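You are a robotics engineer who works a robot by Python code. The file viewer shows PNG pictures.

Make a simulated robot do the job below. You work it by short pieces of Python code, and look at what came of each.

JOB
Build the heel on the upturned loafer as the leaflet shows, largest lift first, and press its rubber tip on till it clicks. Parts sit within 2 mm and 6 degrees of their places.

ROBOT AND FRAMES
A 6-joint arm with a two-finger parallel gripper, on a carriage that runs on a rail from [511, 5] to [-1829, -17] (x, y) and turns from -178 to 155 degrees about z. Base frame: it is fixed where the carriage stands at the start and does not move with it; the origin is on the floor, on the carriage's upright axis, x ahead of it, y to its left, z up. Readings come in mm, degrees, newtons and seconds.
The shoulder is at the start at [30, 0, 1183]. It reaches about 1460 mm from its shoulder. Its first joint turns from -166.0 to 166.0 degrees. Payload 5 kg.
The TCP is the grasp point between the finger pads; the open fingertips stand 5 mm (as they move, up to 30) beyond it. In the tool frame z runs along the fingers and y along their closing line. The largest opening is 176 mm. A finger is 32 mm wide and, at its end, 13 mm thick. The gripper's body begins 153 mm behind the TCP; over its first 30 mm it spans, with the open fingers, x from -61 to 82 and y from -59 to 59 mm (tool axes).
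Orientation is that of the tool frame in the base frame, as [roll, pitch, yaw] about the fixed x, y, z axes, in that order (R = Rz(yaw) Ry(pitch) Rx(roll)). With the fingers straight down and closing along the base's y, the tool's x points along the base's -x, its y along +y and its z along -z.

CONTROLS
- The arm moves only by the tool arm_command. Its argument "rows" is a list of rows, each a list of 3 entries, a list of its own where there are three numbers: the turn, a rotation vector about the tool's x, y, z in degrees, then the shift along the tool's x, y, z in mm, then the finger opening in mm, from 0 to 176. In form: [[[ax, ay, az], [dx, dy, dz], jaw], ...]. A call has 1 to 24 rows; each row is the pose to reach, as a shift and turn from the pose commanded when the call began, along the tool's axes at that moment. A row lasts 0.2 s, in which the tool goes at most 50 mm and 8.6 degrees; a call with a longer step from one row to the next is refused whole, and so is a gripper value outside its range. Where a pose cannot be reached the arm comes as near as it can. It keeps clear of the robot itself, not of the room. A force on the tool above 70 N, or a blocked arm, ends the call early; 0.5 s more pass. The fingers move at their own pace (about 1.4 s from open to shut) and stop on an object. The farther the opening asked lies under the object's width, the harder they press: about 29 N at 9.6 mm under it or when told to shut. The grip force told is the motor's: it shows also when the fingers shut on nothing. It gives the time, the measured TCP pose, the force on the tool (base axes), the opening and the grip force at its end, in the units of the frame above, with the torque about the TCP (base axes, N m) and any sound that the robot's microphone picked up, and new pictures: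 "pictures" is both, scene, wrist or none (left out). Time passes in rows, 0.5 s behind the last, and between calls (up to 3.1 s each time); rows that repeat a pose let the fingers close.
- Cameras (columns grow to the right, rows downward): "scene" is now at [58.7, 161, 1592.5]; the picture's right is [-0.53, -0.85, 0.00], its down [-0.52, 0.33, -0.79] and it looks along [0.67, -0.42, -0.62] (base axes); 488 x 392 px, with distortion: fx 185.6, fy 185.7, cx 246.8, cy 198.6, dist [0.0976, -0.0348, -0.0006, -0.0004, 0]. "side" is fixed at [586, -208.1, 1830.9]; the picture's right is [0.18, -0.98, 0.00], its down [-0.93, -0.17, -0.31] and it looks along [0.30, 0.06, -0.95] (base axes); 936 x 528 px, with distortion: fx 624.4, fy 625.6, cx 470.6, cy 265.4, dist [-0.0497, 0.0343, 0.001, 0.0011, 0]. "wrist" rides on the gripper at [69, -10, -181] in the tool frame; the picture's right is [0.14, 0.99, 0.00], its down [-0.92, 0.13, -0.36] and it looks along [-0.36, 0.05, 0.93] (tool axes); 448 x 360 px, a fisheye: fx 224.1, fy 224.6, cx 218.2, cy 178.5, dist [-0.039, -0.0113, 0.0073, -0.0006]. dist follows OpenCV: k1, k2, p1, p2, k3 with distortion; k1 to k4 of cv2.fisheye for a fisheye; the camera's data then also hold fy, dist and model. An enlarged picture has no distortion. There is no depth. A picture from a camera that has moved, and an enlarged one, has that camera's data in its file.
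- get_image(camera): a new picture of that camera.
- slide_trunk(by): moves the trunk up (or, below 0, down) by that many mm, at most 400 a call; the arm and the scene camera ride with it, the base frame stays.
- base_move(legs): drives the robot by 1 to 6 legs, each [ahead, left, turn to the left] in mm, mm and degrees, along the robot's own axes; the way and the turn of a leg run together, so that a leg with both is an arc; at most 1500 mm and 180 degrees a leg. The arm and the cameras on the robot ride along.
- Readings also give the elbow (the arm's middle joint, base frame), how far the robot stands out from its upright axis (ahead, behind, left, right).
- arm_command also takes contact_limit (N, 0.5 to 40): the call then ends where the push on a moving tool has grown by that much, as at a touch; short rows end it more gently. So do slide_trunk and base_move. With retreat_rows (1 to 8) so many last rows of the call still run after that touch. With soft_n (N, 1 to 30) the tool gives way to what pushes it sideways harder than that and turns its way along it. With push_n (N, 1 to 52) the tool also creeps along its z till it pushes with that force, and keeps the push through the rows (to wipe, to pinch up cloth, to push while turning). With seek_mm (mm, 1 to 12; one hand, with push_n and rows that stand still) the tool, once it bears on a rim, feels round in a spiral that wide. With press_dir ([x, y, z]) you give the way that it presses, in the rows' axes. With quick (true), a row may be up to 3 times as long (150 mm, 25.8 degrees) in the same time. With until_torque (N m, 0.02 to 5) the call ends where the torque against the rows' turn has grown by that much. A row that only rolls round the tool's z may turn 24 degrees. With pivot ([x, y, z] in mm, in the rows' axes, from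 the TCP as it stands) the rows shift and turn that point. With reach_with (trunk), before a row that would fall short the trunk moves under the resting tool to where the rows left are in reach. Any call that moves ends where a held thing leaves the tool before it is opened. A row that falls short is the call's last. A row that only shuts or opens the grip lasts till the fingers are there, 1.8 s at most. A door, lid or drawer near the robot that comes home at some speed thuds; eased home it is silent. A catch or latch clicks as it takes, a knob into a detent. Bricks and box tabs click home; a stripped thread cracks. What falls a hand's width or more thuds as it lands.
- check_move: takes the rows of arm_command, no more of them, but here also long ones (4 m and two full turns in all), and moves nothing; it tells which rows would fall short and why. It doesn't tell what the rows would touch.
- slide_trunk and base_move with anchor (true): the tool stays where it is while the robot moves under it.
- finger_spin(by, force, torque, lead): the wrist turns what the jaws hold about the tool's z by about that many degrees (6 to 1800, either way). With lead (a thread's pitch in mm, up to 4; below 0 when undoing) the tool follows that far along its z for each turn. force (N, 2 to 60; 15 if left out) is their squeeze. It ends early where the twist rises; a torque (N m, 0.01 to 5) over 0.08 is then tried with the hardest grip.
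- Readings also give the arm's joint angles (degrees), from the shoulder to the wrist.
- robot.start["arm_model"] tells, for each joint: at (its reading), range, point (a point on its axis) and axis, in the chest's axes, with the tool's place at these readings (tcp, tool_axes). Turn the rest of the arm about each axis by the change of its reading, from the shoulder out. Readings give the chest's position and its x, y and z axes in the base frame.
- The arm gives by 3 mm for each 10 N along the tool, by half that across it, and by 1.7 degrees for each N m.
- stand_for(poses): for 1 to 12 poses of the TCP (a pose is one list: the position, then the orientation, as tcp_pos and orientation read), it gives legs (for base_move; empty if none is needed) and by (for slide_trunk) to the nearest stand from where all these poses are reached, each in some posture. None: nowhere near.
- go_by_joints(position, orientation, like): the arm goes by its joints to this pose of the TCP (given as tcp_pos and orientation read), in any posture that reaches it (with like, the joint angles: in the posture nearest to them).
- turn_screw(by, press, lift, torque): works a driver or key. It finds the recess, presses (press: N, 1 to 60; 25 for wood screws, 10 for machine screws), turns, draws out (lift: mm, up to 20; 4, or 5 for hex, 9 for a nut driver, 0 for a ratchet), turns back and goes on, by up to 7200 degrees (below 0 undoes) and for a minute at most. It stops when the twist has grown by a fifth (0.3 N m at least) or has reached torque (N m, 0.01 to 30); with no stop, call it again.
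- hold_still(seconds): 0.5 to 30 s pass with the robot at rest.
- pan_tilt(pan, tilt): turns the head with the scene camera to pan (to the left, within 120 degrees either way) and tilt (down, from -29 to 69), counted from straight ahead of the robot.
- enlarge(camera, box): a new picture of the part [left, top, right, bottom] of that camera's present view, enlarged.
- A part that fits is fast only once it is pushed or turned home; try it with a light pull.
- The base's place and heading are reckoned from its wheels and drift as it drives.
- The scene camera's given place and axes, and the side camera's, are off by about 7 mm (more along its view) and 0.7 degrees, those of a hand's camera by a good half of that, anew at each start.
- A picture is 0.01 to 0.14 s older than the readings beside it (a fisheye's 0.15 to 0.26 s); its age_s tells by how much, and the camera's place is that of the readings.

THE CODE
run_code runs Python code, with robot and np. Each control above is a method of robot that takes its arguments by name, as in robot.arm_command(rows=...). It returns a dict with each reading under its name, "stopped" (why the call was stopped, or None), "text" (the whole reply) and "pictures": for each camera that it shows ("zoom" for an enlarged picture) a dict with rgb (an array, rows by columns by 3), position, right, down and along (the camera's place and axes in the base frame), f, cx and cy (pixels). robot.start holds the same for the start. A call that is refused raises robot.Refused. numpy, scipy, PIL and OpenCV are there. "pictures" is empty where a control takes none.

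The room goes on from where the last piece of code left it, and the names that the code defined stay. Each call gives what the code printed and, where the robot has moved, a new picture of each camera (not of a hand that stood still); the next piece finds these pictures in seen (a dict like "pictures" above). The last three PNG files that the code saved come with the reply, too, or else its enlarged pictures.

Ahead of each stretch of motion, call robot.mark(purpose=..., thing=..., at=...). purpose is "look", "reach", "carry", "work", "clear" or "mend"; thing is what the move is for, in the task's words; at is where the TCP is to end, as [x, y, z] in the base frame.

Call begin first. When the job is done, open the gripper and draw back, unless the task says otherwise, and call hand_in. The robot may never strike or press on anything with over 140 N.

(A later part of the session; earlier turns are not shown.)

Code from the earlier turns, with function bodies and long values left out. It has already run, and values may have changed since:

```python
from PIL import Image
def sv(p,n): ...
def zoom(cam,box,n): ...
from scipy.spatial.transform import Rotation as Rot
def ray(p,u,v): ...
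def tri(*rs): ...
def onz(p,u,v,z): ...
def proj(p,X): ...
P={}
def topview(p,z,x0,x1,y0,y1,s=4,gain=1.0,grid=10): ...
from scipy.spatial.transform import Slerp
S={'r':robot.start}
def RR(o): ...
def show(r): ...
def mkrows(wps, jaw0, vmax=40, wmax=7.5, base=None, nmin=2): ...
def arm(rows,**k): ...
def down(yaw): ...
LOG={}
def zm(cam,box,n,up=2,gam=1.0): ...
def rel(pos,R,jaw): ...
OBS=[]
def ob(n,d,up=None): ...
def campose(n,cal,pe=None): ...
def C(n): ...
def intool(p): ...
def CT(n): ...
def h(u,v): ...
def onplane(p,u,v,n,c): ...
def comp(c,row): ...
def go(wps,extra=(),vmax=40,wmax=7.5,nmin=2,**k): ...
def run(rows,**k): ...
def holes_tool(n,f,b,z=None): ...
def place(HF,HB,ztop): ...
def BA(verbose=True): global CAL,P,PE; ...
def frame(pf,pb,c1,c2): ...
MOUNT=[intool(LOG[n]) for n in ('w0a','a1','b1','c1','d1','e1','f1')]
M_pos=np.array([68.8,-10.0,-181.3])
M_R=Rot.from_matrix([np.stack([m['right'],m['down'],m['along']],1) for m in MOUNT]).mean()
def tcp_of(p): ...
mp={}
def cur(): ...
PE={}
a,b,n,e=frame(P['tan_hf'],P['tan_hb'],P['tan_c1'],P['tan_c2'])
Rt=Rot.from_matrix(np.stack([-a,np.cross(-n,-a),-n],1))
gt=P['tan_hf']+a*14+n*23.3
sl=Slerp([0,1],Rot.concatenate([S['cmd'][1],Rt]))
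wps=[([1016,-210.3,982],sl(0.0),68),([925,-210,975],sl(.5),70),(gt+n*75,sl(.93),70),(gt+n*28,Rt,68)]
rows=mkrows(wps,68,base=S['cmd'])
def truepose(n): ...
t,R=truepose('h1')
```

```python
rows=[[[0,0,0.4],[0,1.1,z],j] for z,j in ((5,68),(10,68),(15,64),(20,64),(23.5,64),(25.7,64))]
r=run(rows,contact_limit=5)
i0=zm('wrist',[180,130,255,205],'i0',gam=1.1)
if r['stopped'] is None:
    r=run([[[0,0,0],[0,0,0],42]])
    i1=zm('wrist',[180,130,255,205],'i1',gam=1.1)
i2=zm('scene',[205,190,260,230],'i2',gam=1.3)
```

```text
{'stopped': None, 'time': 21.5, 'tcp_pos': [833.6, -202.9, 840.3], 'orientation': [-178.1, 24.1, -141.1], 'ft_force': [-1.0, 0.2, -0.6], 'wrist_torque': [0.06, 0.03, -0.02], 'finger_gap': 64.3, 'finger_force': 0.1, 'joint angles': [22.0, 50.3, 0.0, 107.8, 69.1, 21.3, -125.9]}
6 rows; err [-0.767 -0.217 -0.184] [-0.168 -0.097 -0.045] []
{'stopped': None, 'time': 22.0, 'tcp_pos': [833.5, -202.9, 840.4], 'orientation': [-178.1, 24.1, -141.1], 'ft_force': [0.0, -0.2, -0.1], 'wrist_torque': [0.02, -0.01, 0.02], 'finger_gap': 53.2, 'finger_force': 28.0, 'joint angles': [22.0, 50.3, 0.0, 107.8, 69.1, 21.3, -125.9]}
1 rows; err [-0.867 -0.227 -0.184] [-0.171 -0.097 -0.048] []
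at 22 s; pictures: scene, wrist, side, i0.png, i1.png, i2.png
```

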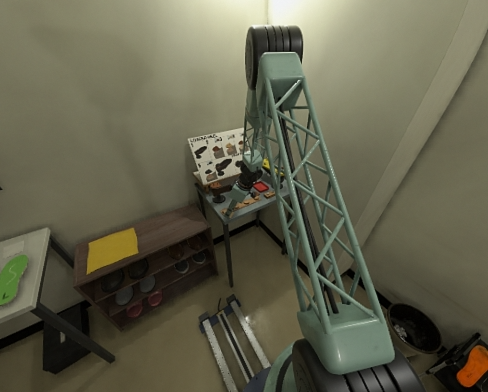

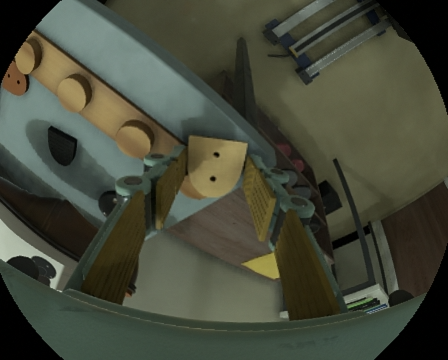

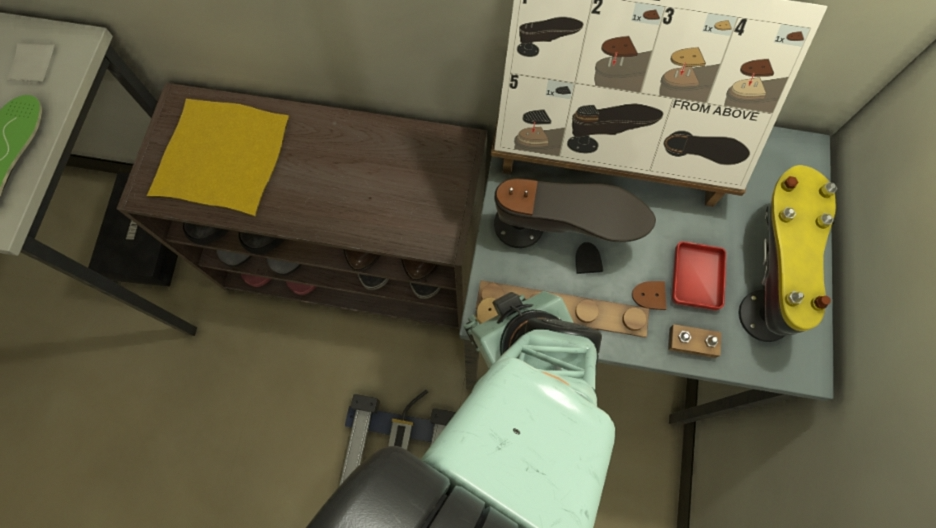

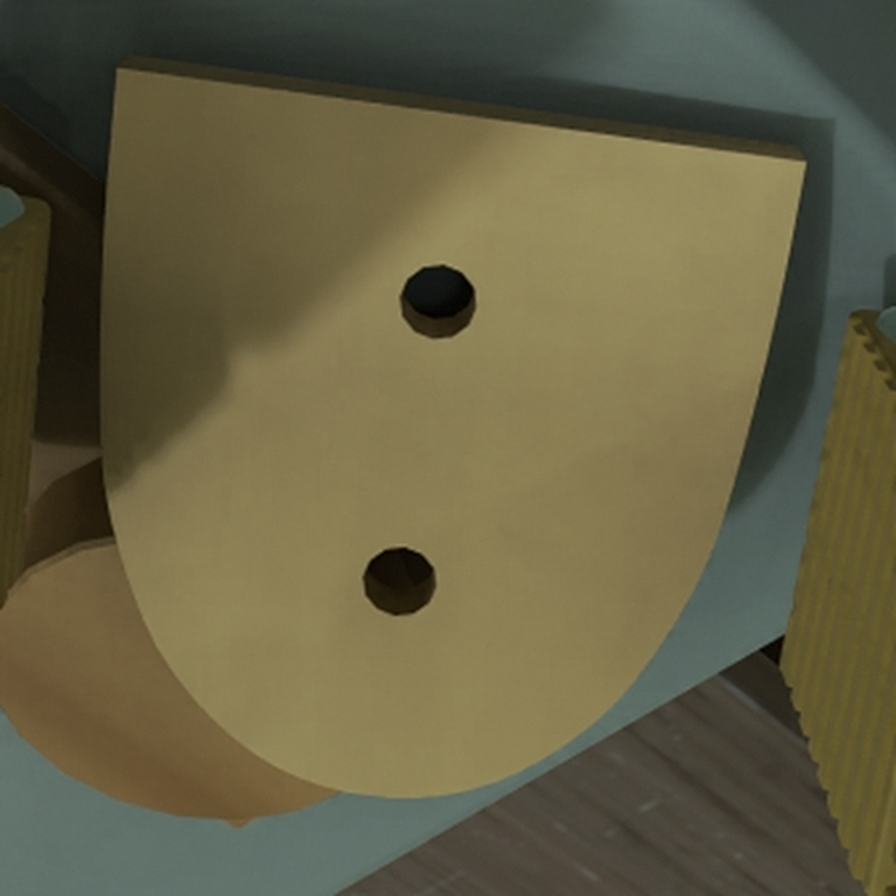

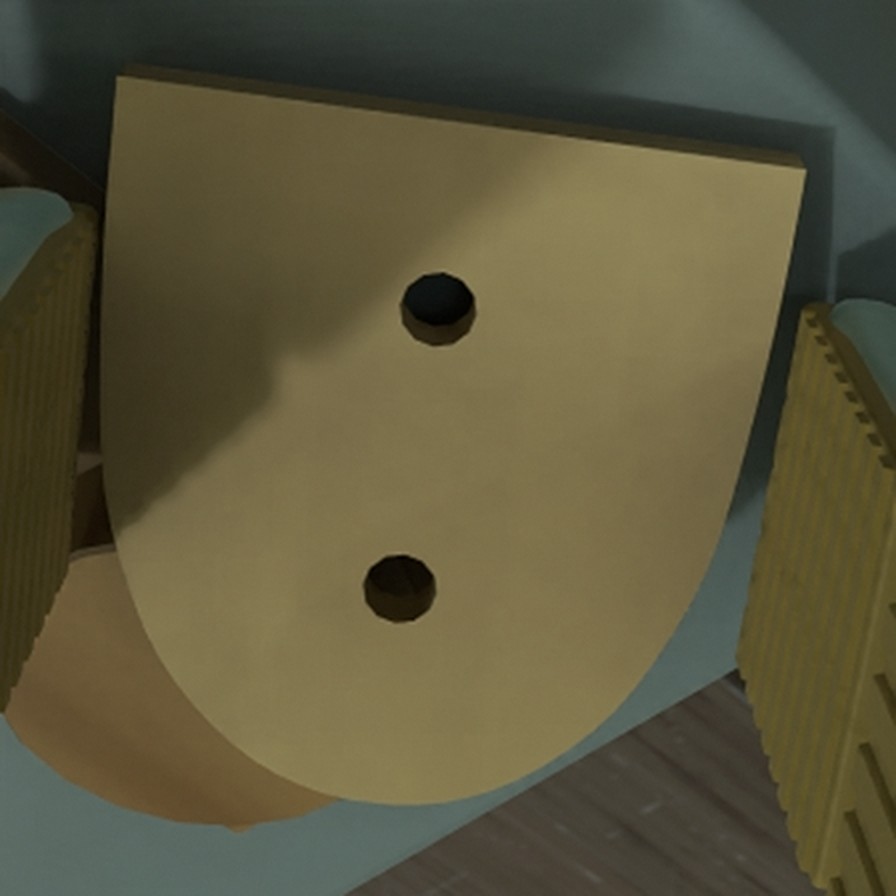

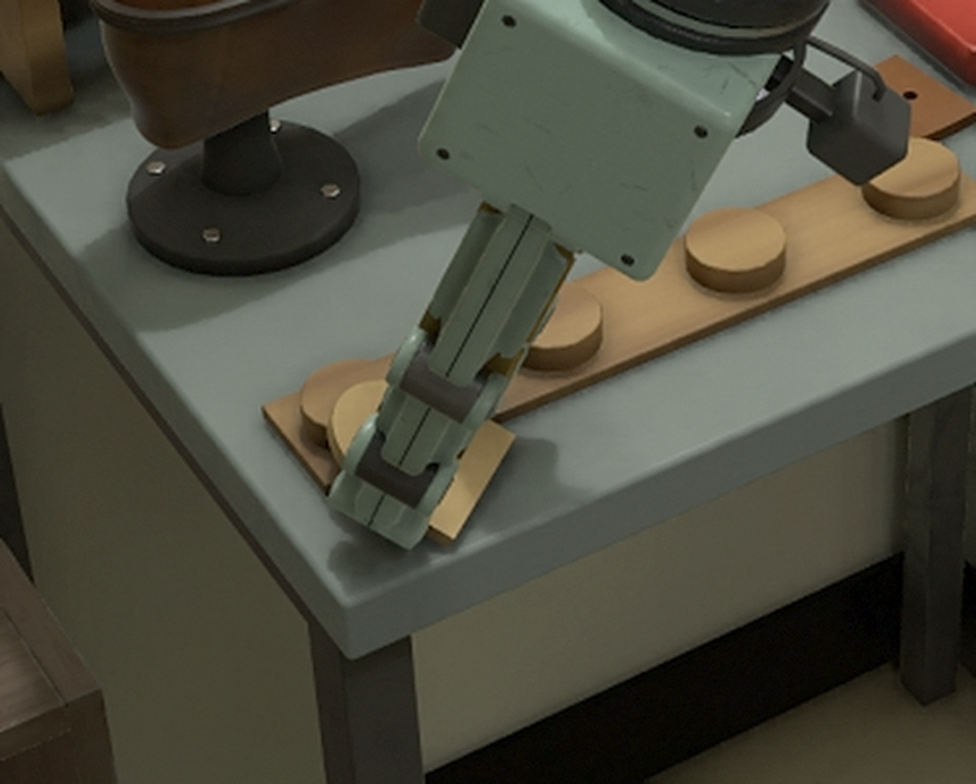

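```python
i1=zm('wrist',[180,130,255,205],'i1',gam=1.1);print(i1['age_s'],i1['position'],tcp_of(i1)[0])
print(holes_tool('i1',(438.5,309),(400,588.5)))
```

```text
0.24 [ 729.6 -291.3  977.1] [ 833.63 -202.4   839.34]
(array([12.233, -0.628, 24.104]), array([-11.759,  -0.608,  24.104]))
at 22 s; pictures: i1.png
```

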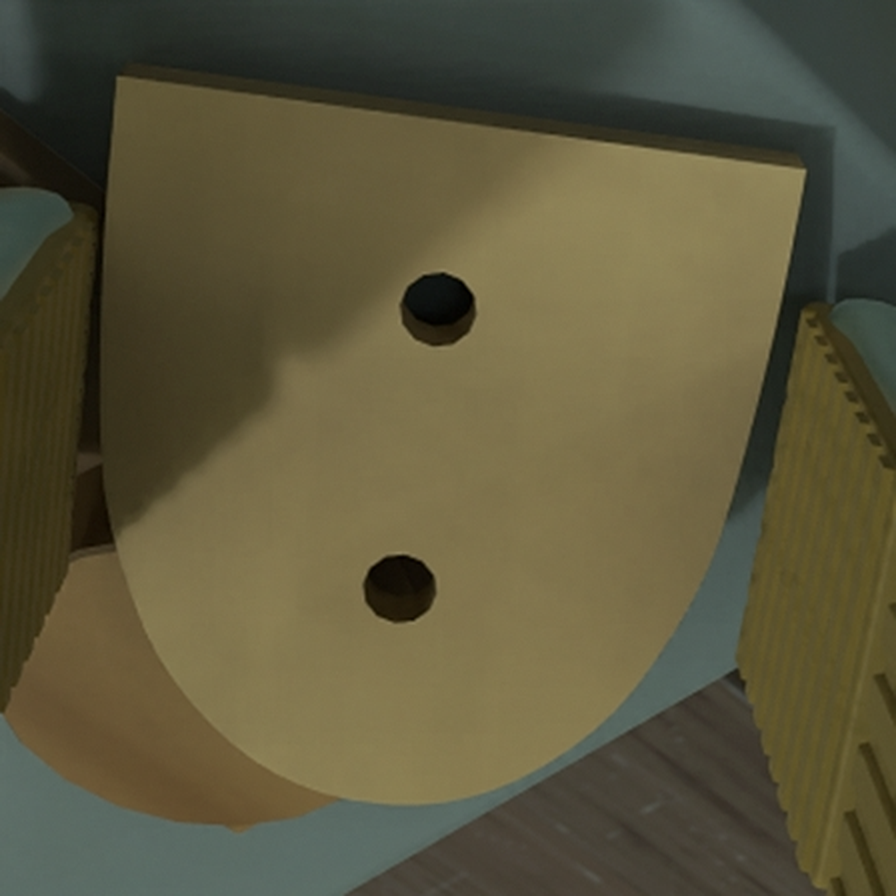

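```python
HF,HB=np.array([12.3,0,23.7]),np.array([-11.7,0,23.7])
g,R,yaw=place(HF,HB,P['pin_f_top'][2]+6+4);print(g,yaw)
c0=S['cmd'][0];sl=Slerp([0,1],Rot.concatenate([S['cmd'][1],R]))
wps=[(c0+[-3,-2,30],sl(0.03),42),([870,-204,960],sl(.5),42),([960,-204,1000],sl(.9),42),(g+[-6,0,14],R,42),(g,R,42)]
rows=mkrows(wps,42,base=S['cmd']);rows.append(rows[-1])
for w in rows: print(comp(S['cmd'],w)[0].round(),end=' ')
robot.mark(purpose='carry',thing='middle (tan) lift',at=(g-[0,0,20]).tolist())
r=run(rows)
j1=zm('wrist',[180,130,255,205],'j1',gam=1.4)
j2=zm('scene',[195,160,250,205],'j2',gam=1.4)
j3=zm('wrist',[60,110,155,200],'j3',gam=1.2)
```

```text
[1018.639 -202.975  971.298] -89.30198970292297
[ 833. -203.  850.] [ 832. -204.  878.] [ 838. -204.  908.] [ 850. -204.  934.] [ 866. -204.  955.] [ 885. -204.  973.] [ 916. -204.  990.] [ 950. -204.  999.] [ 991. -203.  995.] [1015. -203.  982.] [1019. -203.  971.] [1019. -203.  971.] {'stopped': None, 'time': 24.8, 'tcp_pos': [1019.0, -203.9, 971.4], 'orientation': [-179.8, -0.2, -89.2], 'ft_force': [-0.6, -0.7, -0.1], 'wrist_torque': [-0.02, -0.03, 0.0], 'finger_gap': 53.2, 'finger_force': 28.6, 'joint angles': [11.6, 57.9, 0.0, 60.8, -0.1, 61.2, -102.4]}
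12 rows; err [-0.149 -1.015 -0.278] [-0.111 -0.266  0.098] []
at 25 s; pictures: scene, wrist, side, j1.png, j2.png, j3.png
```

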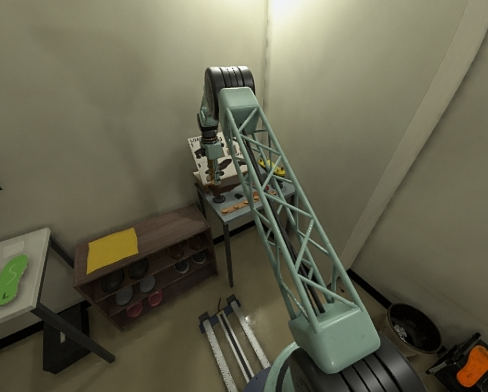

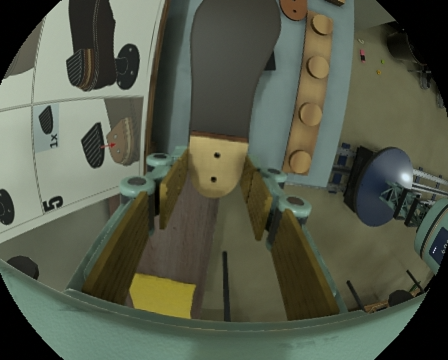

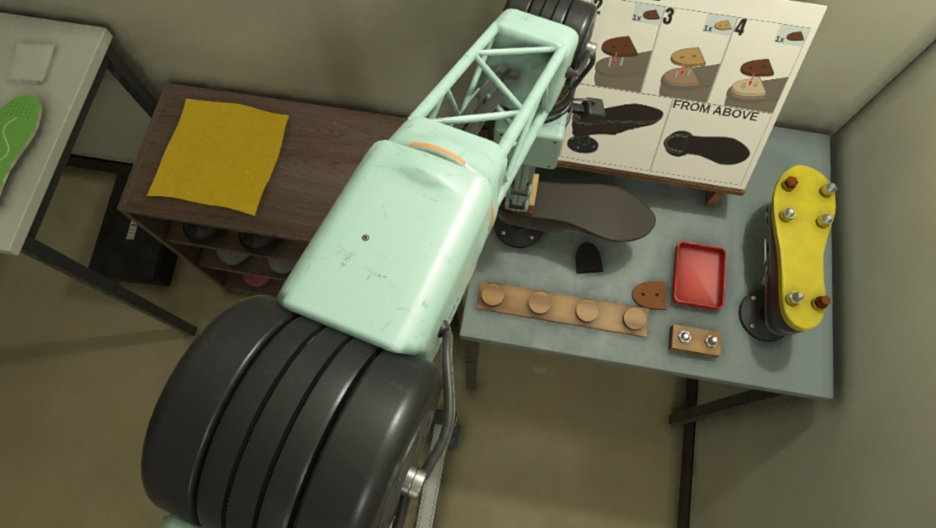

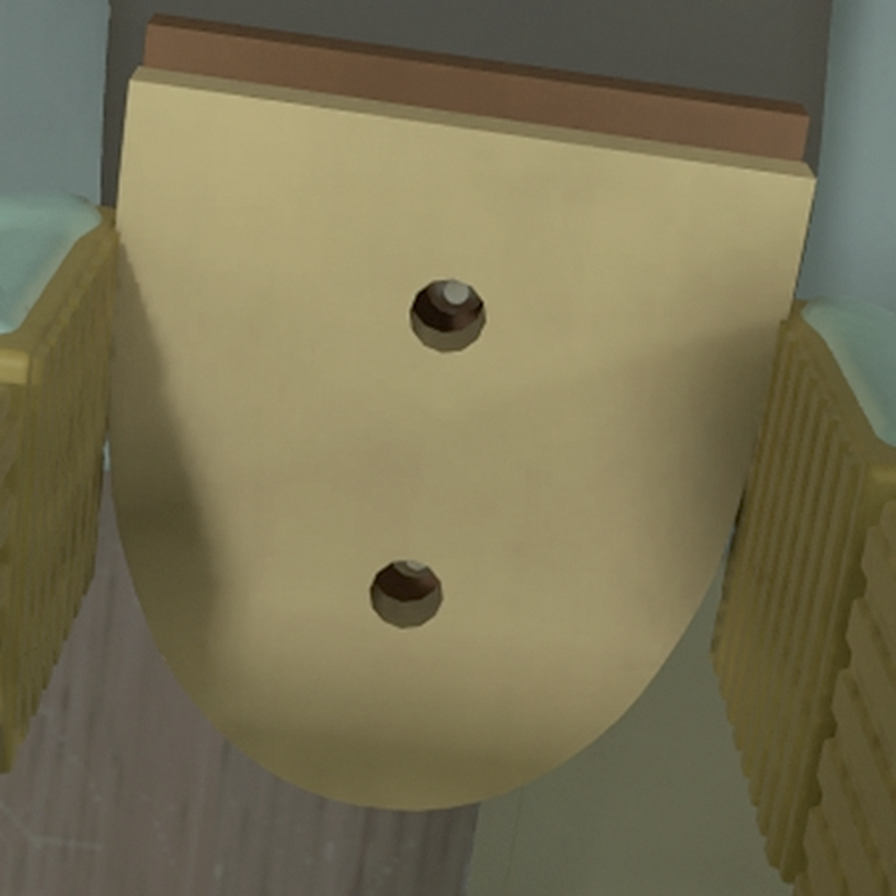

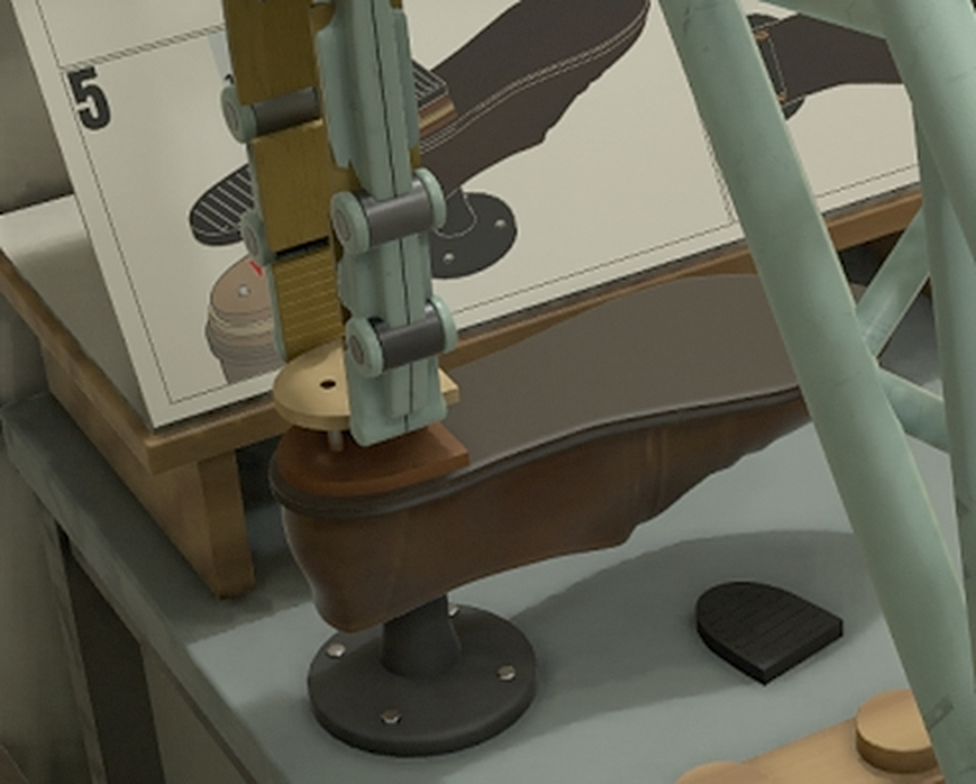

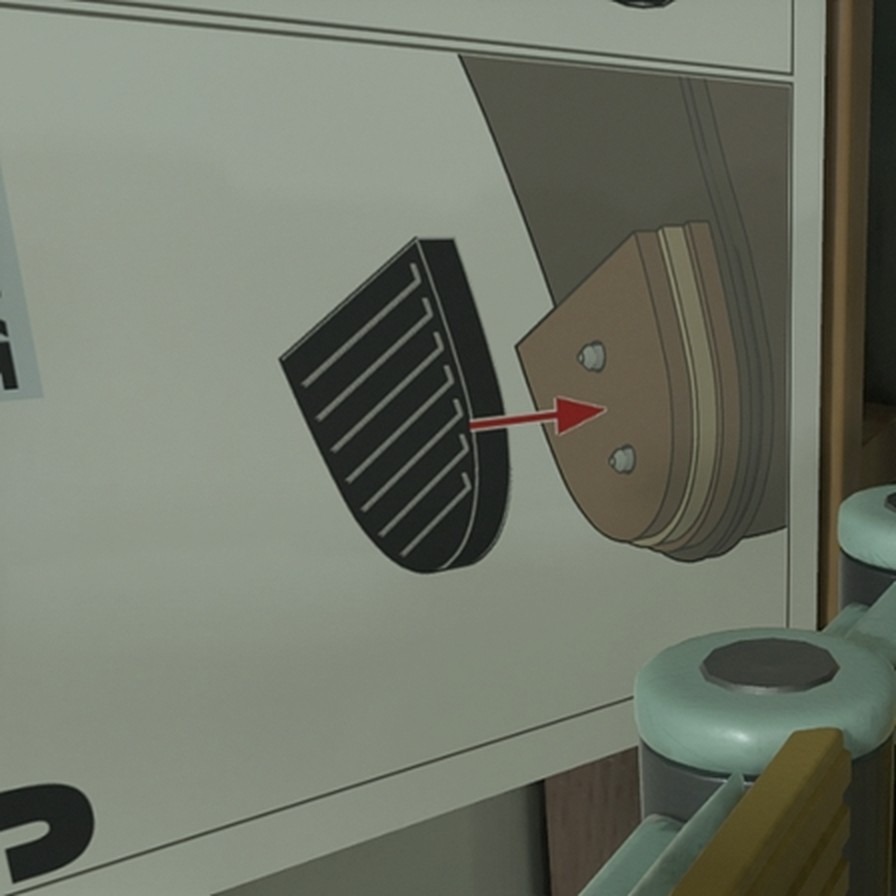

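```python
HF,HB=holes_tool('j1',(448,315.5),(406,594.5));print(HF,HB)
pf,pb=holes_tool('j1',(456,292.5),(414.5,560.5),33.7);print(pf,pb)
print(onz(CT('j1'),*h(147,24),50),onz(CT('j1'),*h(809,116),50))
d=(pf+pb-HF-HB)/2;dy=np.degrees(((pf-pb)[1]-(HF-HB)[1])/24);print(d,dy)
assert np.abs(d[:2]).max()<1.5
rows=[[[0,0,float(dy)],[float(d[0]),float(d[1]),z],42] for z in (1.5,3,5,7,10,13,16,18,19.3)]
r=run(rows,contact_limit=6)
k1=zm('wrist',[180,130,255,205],'k1',gam=1.4)
k2=zm('scene',[195,160,250,205],'k2',gam=1.4)
```

```text
[11.911  0.175 23.789] [-12.08   -0.065  23.789]
[11.214  0.904 33.7  ] [-12.786   0.582  33.7  ]
[ 26.78  -28.005  50.   ] [26.692 29.763 50.   ]
[-0.701  0.688  9.911] 0.19952802141711512
{'stopped': None, 'time': 26.9, 'tcp_pos': [1016.5, -203.5, 954.1], 'orientation': [-179.9, -0.2, -89.7], 'ft_force': [0.9, -4.4, 1.8], 'wrist_torque': [-0.1, 0.02, 0.0], 'finger_gap': 53.2, 'finger_force': 28.5, 'joint angles': [11.5, 58.5, 0.0, 61.5, -0.3, 59.7, -101.7]}
9 rows; err [-0.633 -1.678  0.962] [-0.257 -0.17  -0.227] []
at 27 s; pictures: scene, wrist, side, k1.png, k2.png
```

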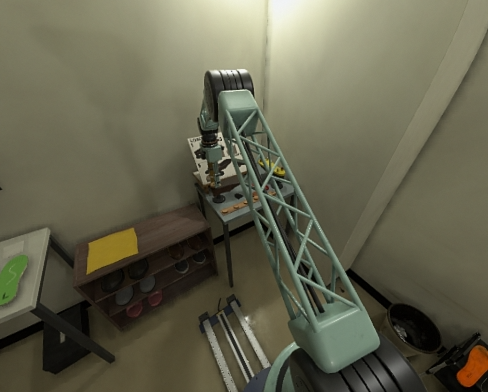

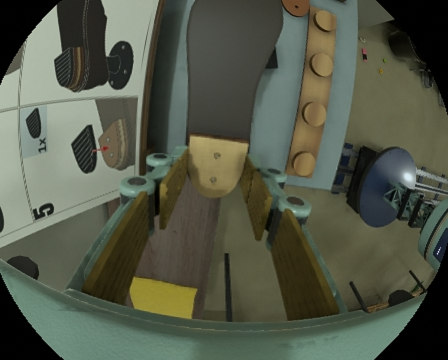

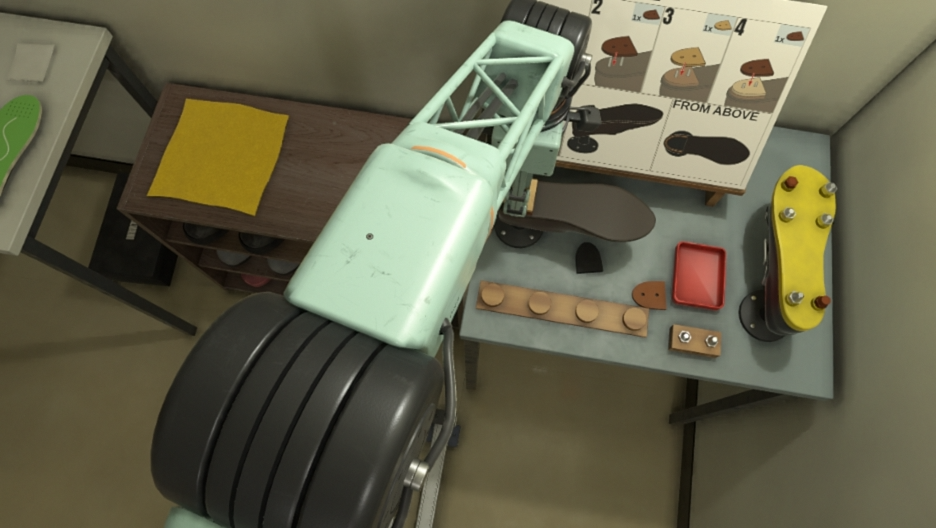

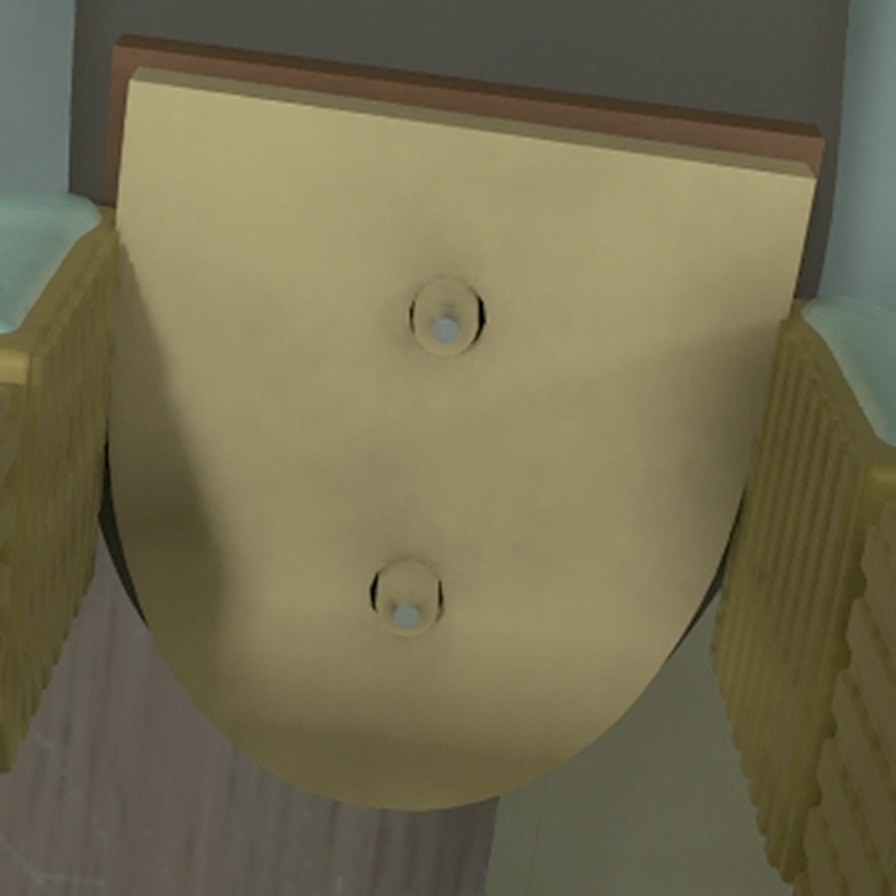

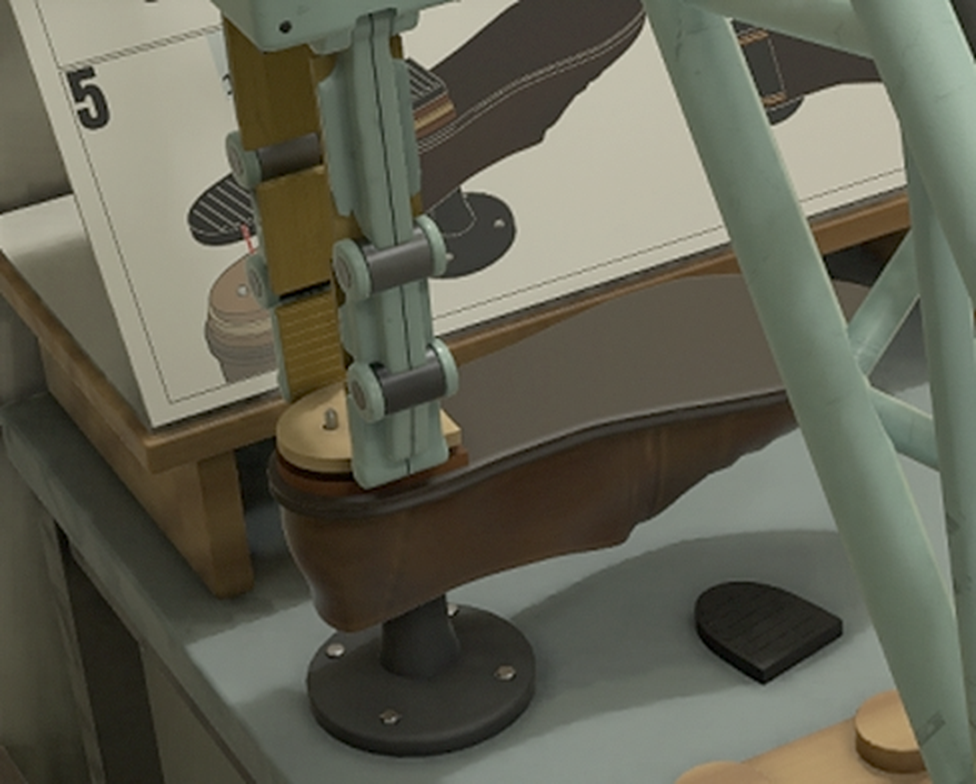

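```python
r=run([[[0,0,0],[0.7,0,1.3],42],[[0,0,0],[0.7,0,1.3],64]])
k3=zm('wrist',[180,130,255,205],'k3',gam=1.4)
OBS[:]=[o for o in OBS if not(o[1] in('tip_c1','tip_c2') and o[0] in('z5','z6'))]
ob('h4',dict(tip_c1=(650,485),tip_c2=(332,341)))
ob('h5',dict(sm_hf=(299.5,636.5),sm_hb=(391.5,691),sm_c1=(205,513),rack_c3=(327,422)))
ob('z5',dict(rack_c4=(622,437),peg4=(539,497)));ob('d3',dict(rack_c4=(499,287),peg4=(617.5,290)));ob('e6',dict(rack_c4=(626,223),peg4=(686,305)));ob('a2',dict(peg4=(205,419)))
BA()
print('tip bottom',onplane(C('h4'),*h(677,459),[1,0,0],P['tip_c1'][0]),onplane(C('h4'),*h(369,316),[1,0,0],P['tip_c2'][0]))
print('tray rim corner',tri(ray(C('d3'),*h(333,180)),ray(C('a2'),*h(205,668)),ray(C('z5'),778,398)))
im=np.hstack([topview(C('d3'),805,860,1000,-520,-410,5,1.3),topview(C('b2'),800,860,1000,-520,-410,5,1.3)]);Image.fromarray(im).save('t1.png')
im=np.hstack([topview(C('d3'),822,860,1000,-520,-410,5,1.3),topview(C('z5'),822,860,1000,-520,-410,5,1.3)]);Image.fromarray(im).save('t2.png')
```

```text
{'stopped': None, 'time': 27.7, 'tcp_pos': [1017.7, -201.1, 950.2], 'orientation': [179.7, 0.0, -89.7], 'ft_force': [0.1, 0.4, -0.3], 'wrist_torque': [0.0, -0.03, -0.01], 'finger_gap': 64.4, 'finger_force': 0.2, 'joint angles': [11.6, 59.0, 0.0, 60.9, -0.1, 60.4, -101.9]}
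2 rows; err [ 0.641  0.582 -1.248] [-0.08   0.219 -0.232] []
rms px 0.4317355354452891 [(('b3', 'sm_c1'), 1.4), (('a3', 'sm_c1'), 1.2), (('a2', 'sm_c2'), 1.0), (('b3', 'T_dl'), 1.0), (('z6', 'pin_b_top'), 1.0)]
{'side': array([-1.842, -1.519,  2.279,  0.509,  0.065, -0.004]), 'scene': array([-1.307,  0.672,  7.386,  0.25 ,  0.186,  0.296]), 'wrist': array([ 3.064, -0.007,  6.221, -0.139, -0.119,  0.174])}
T_dl [ 16.9 -55.6 -17.7]; T_dr [ 17.   55.5 -17.7]; T_l1 [ 15.5 -37.8  25.8]; T_l2 [-15.1 -37.6  25.9]; T_pr [ 18.2  55.1 -70.1]; T_r1 [15.4 37.8 25.8]; T_r2 [-15.3  37.8  25.8]; big_c1 [ 909.1 -323.   822.7]; big_c2 [ 851.  -323.6  822.7]; big_hb [ 880.5 -362.   823.6]; big_hf [ 880.2 -338.   823.6]; bolt1 [ 994.4 -189.6  811.1]; bolt2 [ 994.9 -239.5  811.4]; peg2 [ 879.2 -271.1  816.7]; peg4 [ 881.5 -431.5  816.4]; pin_b_top [1018.5 -191.3  937.5]; pin_f_top [1018.8 -215.2  937.5]; rack_c [ 902.8 -166.   804.8]; rack_c3 [ 857.1 -456.   804.8]; rack_c4 [ 906.8 -455.5  804.6]; sm_c1 [ 910.4 -484.8  805. ]; sm_c2 [ 959.3 -478.1  804.5]; sm_hb [ 929.3 -442.8  805. ]; sm_hf [ 932.7 -466.6  805. ]; tan_c1 [ 840.2 -234.7  806.5]; tan_c2 [ 806.8 -192.7  804.8]; tan_hb [ 851.  -191.3  821.5]; tan_hf [ 834.1 -205.1  811.7]; tip_c1 [ 946.3 -327.1  807.5]; tip_c2 [ 958.1 -370.5  807.3]; 
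[ 827.61 -209.46  862.51] [ 0.007 -0.243 -0.871  0.065 -0.02   0.133]
[ 840.91 -215.47 1059.52] [-0.468  0.465  0.56   0.274  0.253 -0.056]
[ 876.67 -337.27  896.58] [ 0.541  0.072 -0.486 -0.166  0.007  0.135]
[ 879.68 -343.    842.01] [ 0.674 -0.341  0.382 -0.045 -0.011  0.057]
[ 968.59 -265.23  999.75] [-0.558  0.332  0.284  0.023  0.078 -0.717]
[1018.7  -210.22  968.21] [ 0.522 -0.182 -0.044  0.151  0.034  0.184]
[1019.69 -209.84  943.72] [-0.841 -0.172  0.116 -0.01   0.013  0.14 ]
tip bottom [ 946.293 -327.123  799.79 ] [ 958.131 -370.57   799.34 ]
tray rim corner (array([ 927.2  , -497.063,  812.857]), [np.float64(3.868121353442886), np.float64(7.004771615816176), np.float64(11.626501768953556)])
at 28 s; pictures: scene, wrist, side, k3.png, t1.png, t2.png
```

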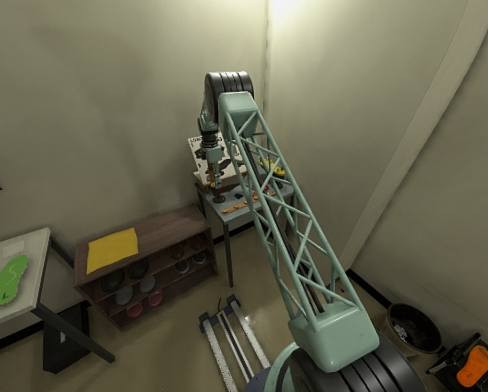

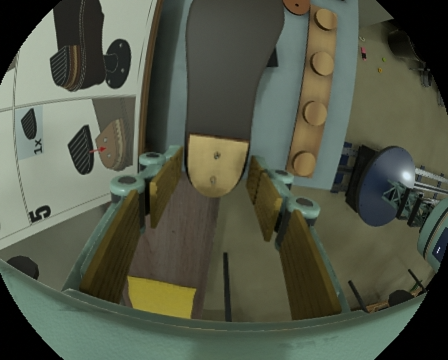

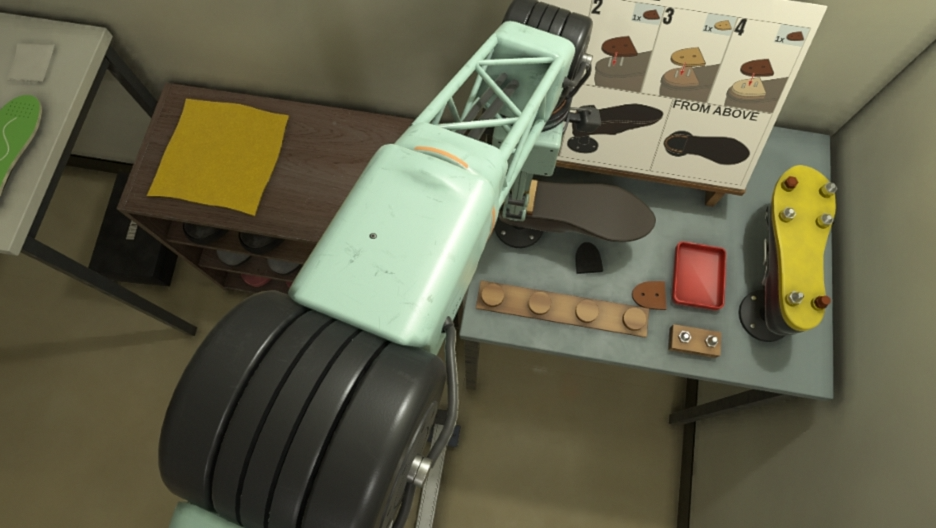

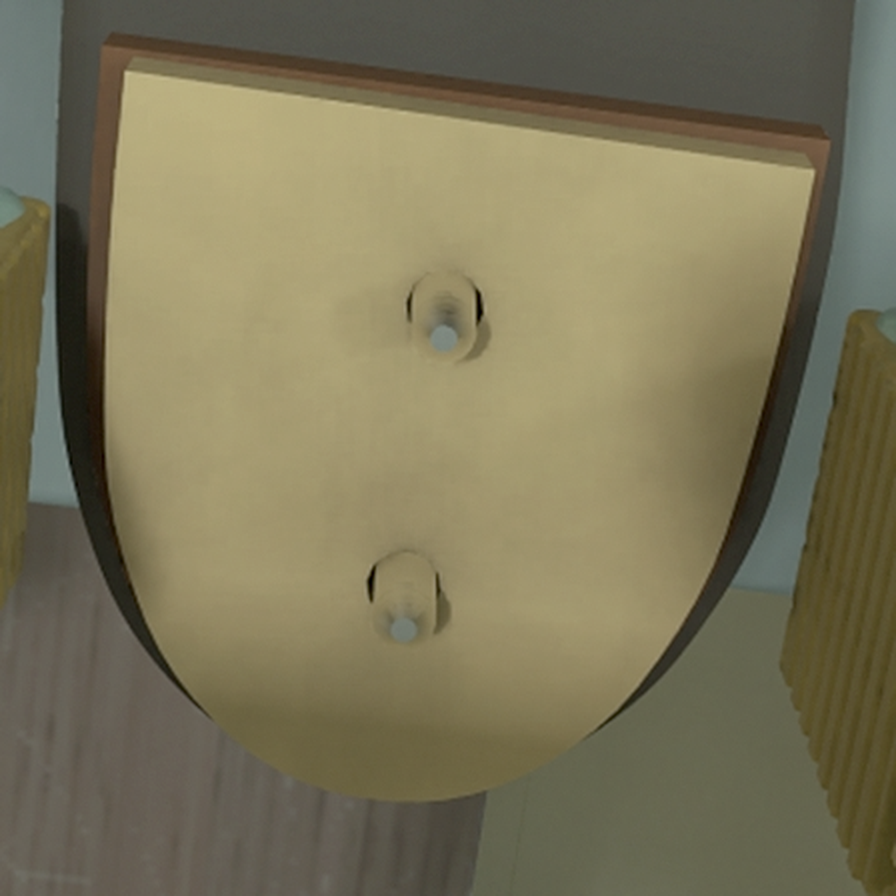

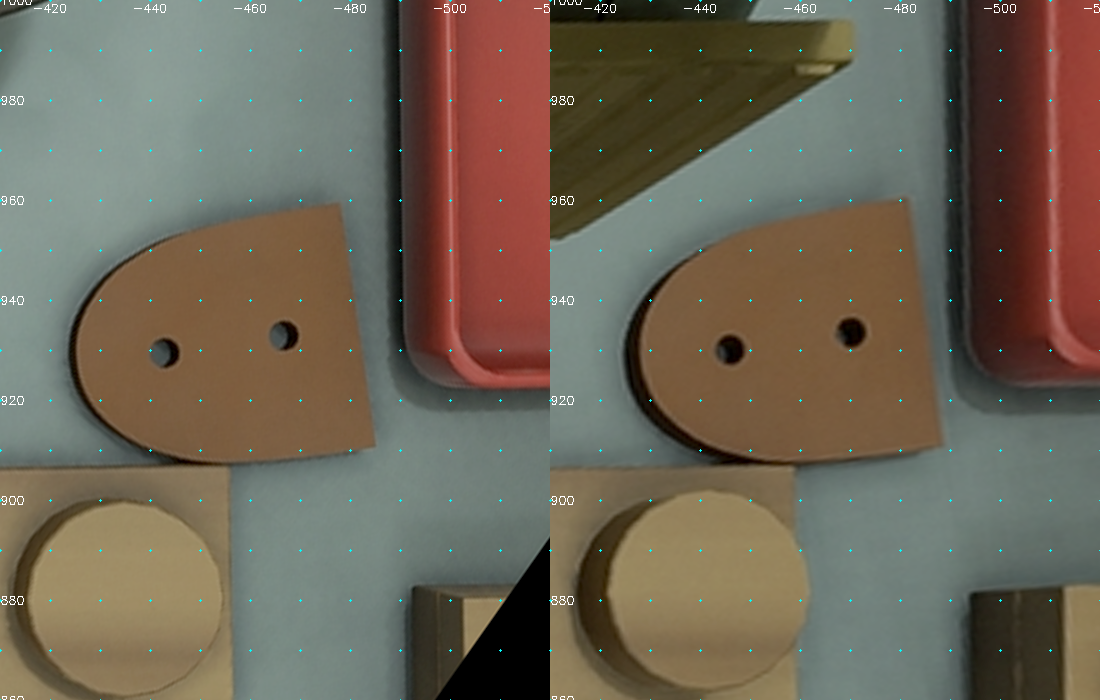

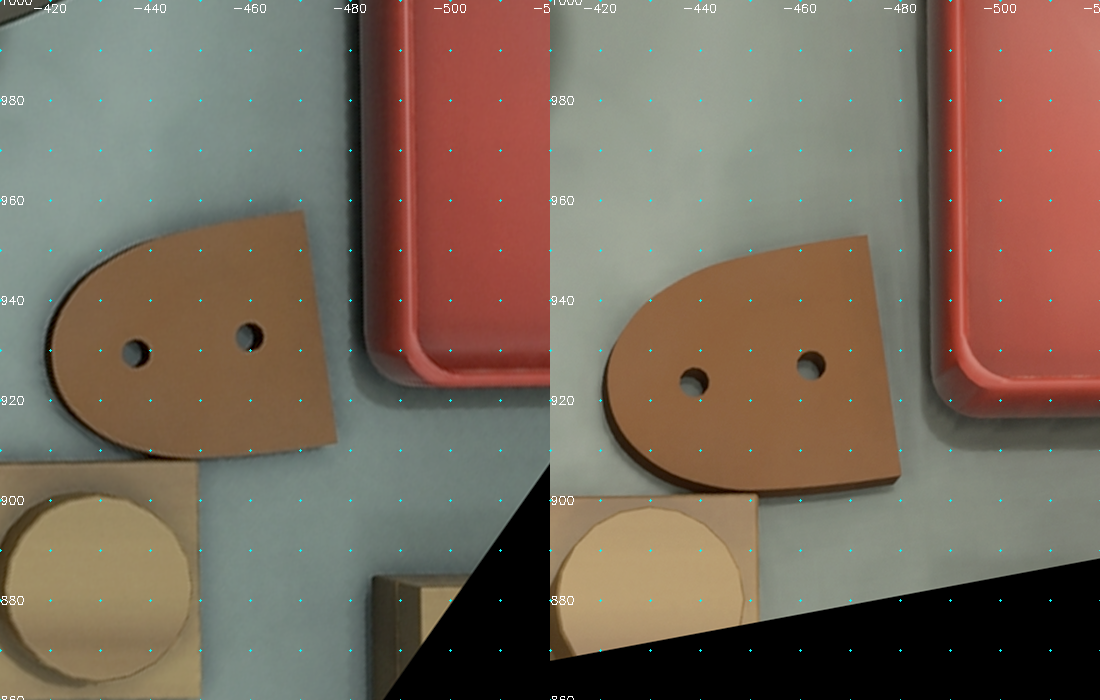

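```python
a=P['sm_hb']-P['sm_hf'];a[2]=0;a/=np.linalg.norm(a);yaw=np.degrees(np.arctan2(-a[1],-a[0]));Rs=down(yaw)
gs=P['sm_hf']-a*5+[0,0,23.7];print(gs,yaw)
c0=S['cmd'][0]
wps=[(c0+[-1,-4,28],S['cmd'][1],64),([946,-435,970],Rs,64),(gs+[0,0,85],Rs,62),(gs+[0,0,27],Rs,60)]
rows=mkrows(wps,64,base=S['cmd']);rows.append(rows[-1])
for w in rows: print(comp(S['cmd'],w)[0].round(),end=' ')
robot.mark(purpose='reach',thing='smallest lift',at=gs.tolist())
r=run(rows)
l1=zm('wrist',[160,100,280,220],'l1',gam=1.3)
l2=zm('scene',[220,170,286,225],'l2',gam=1.3)
l3=zm('side',[470,165,626,253],'l3',gam=1.3)
```

```text
[ 933.467 -471.561  828.748] -81.73399602806522
[1018. -204.  962.] [1016. -209.  979.] [1011. -228.  978.] [1001. -261.  978.] [ 988. -302.  977.] [ 974. -346.  976.] [ 961. -388.  974.] [ 950. -422.  971.] [ 941. -448.  962.] [ 934. -469.  927.] [ 933. -472.  893.] [ 933. -472.  865.] [ 933. -472.  856.] [ 933. -472.  856.] {'stopped': None, 'time': 30.9, 'tcp_pos': [931.7, -470.0, 855.5], 'orientation': [-179.9, -0.1, -81.7], 'ft_force': [-0.9, 0.1, 0.7], 'wrist_torque': [-0.01, 0.02, -0.03], 'finger_gap': 61.3, 'finger_force': 0.0, 'joint angles': [27.5, 64.6, 0.0, 60.5, 0.0, 54.7, -126.0]}
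14 rows; err [-0.717  0.741 -1.998] [-0.135 -0.276  0.117] []
at 31 s; pictures: scene, wrist, side, l1.png, l2.png, l3.png
```

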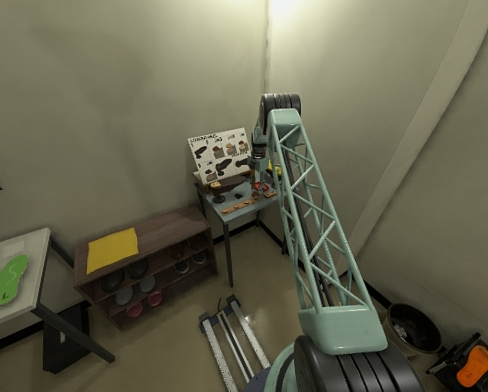

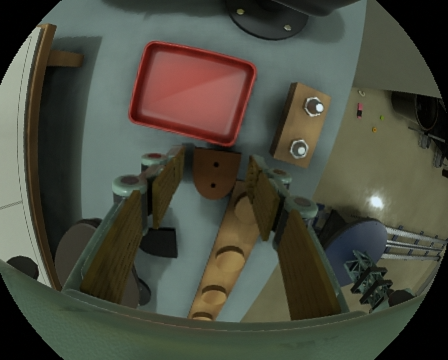

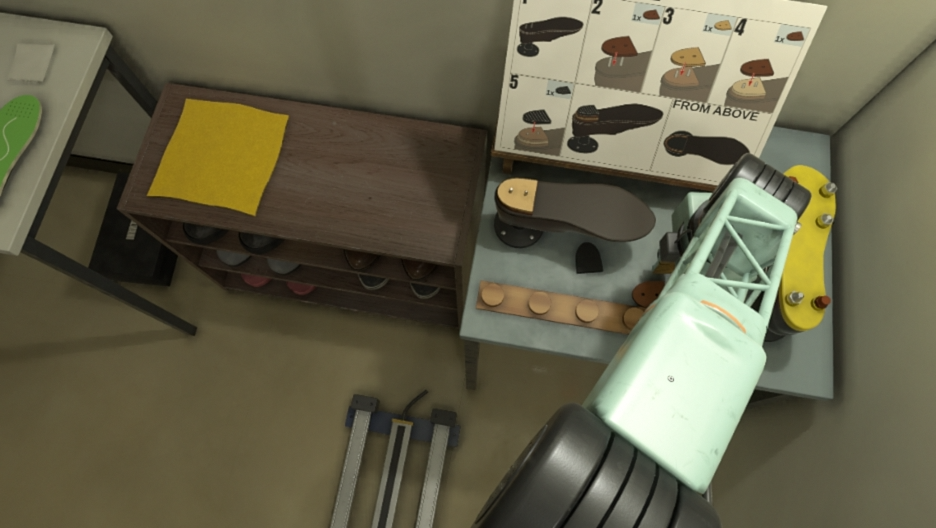

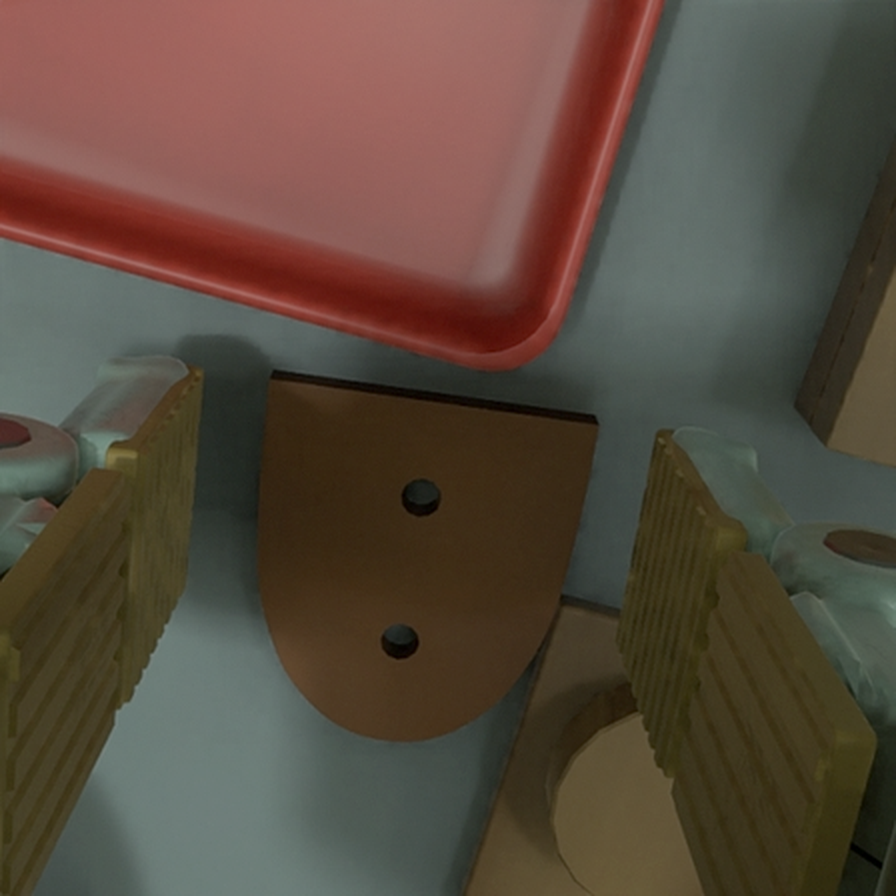

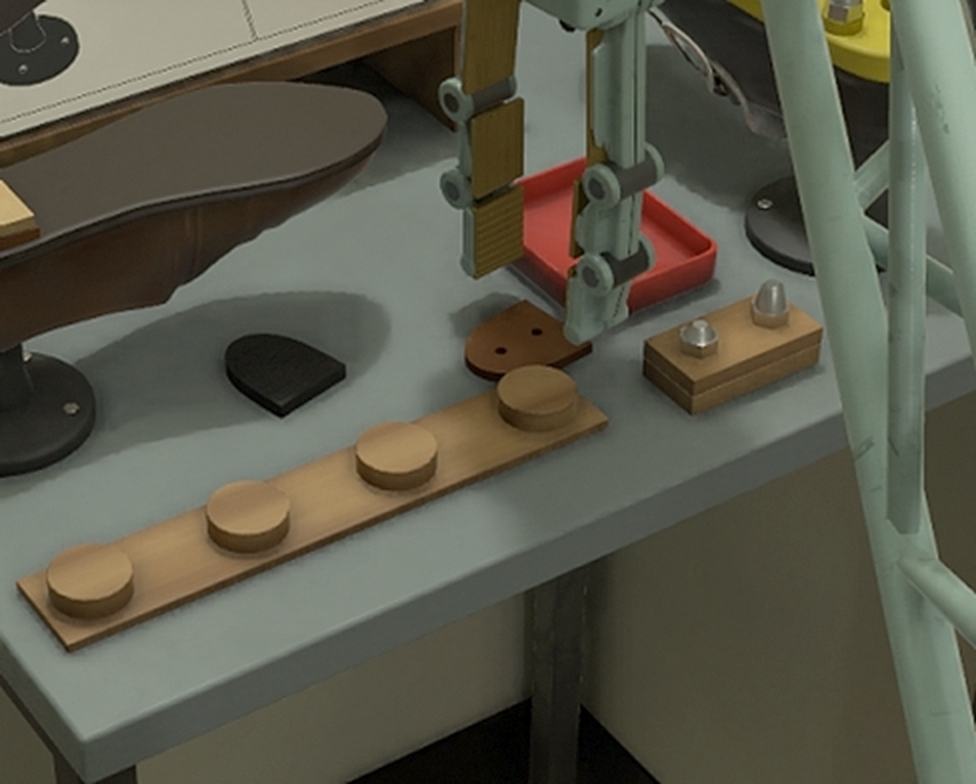

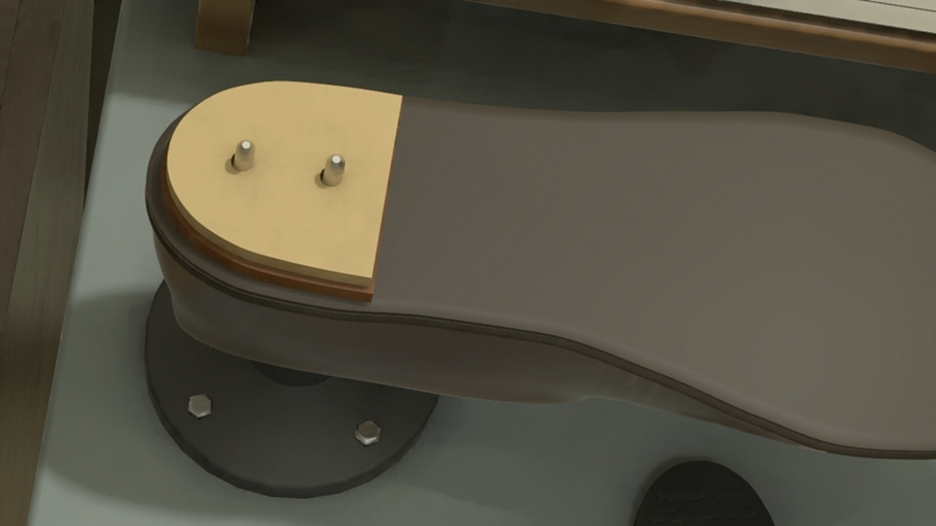

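```python
l4=zm('wrist',[125,205,200,280],'l4',gam=1.8)
ob('l1',dict(sm_hf=(421,497.5),sm_hb=(399.5,641.5),sm_c1=(598,424),sm_c2=(271,378),rack_c4=(558,601)))
BA(False)
t,R=truepose('l1');print(t,R.as_euler('xyz',degrees=True),S['cmd'][0])
for k in ('sm_hf','sm_hb','sm_c1','sm_c2','rack_c4','rack_c3'): print(k,R.inv().apply(P[k]-t))
```

```text
rms px 0.4389692426332728 [(('b3', 'sm_c1'), 1.4), (('a3', 'sm_c1'), 1.2), (('e6', 'rack_c4'), 1.2), (('a2', 'sm_c2'), 1.1), (('b3', 'T_dl'), 1.0)]
{'side': array([-1.647, -1.884,  2.589,  0.489,  0.053,  0.095]), 'scene': array([-2.114,  1.063,  7.459,  0.257,  0.227,  0.364]), 'wrist': array([ 3.104, -0.127,  6.248, -0.145, -0.134,  0.205])}
[ 933.743 -470.969  854.049] [-179.725   -0.183  -81.583] [ 933.467 -471.561  855.748]
sm_hf [-4.921  1.188 48.865]
sm_hb [-28.916   1.047  48.789]
sm_c1 [ 9.921 25.944 49.091]
sm_c2 [ 10.295 -23.239  49.39 ]
rack_c4 [-19.357  24.955  50.059]
rack_c3 [-26.472  74.321  48.818]
at 31 s; pictures: l4.png
```

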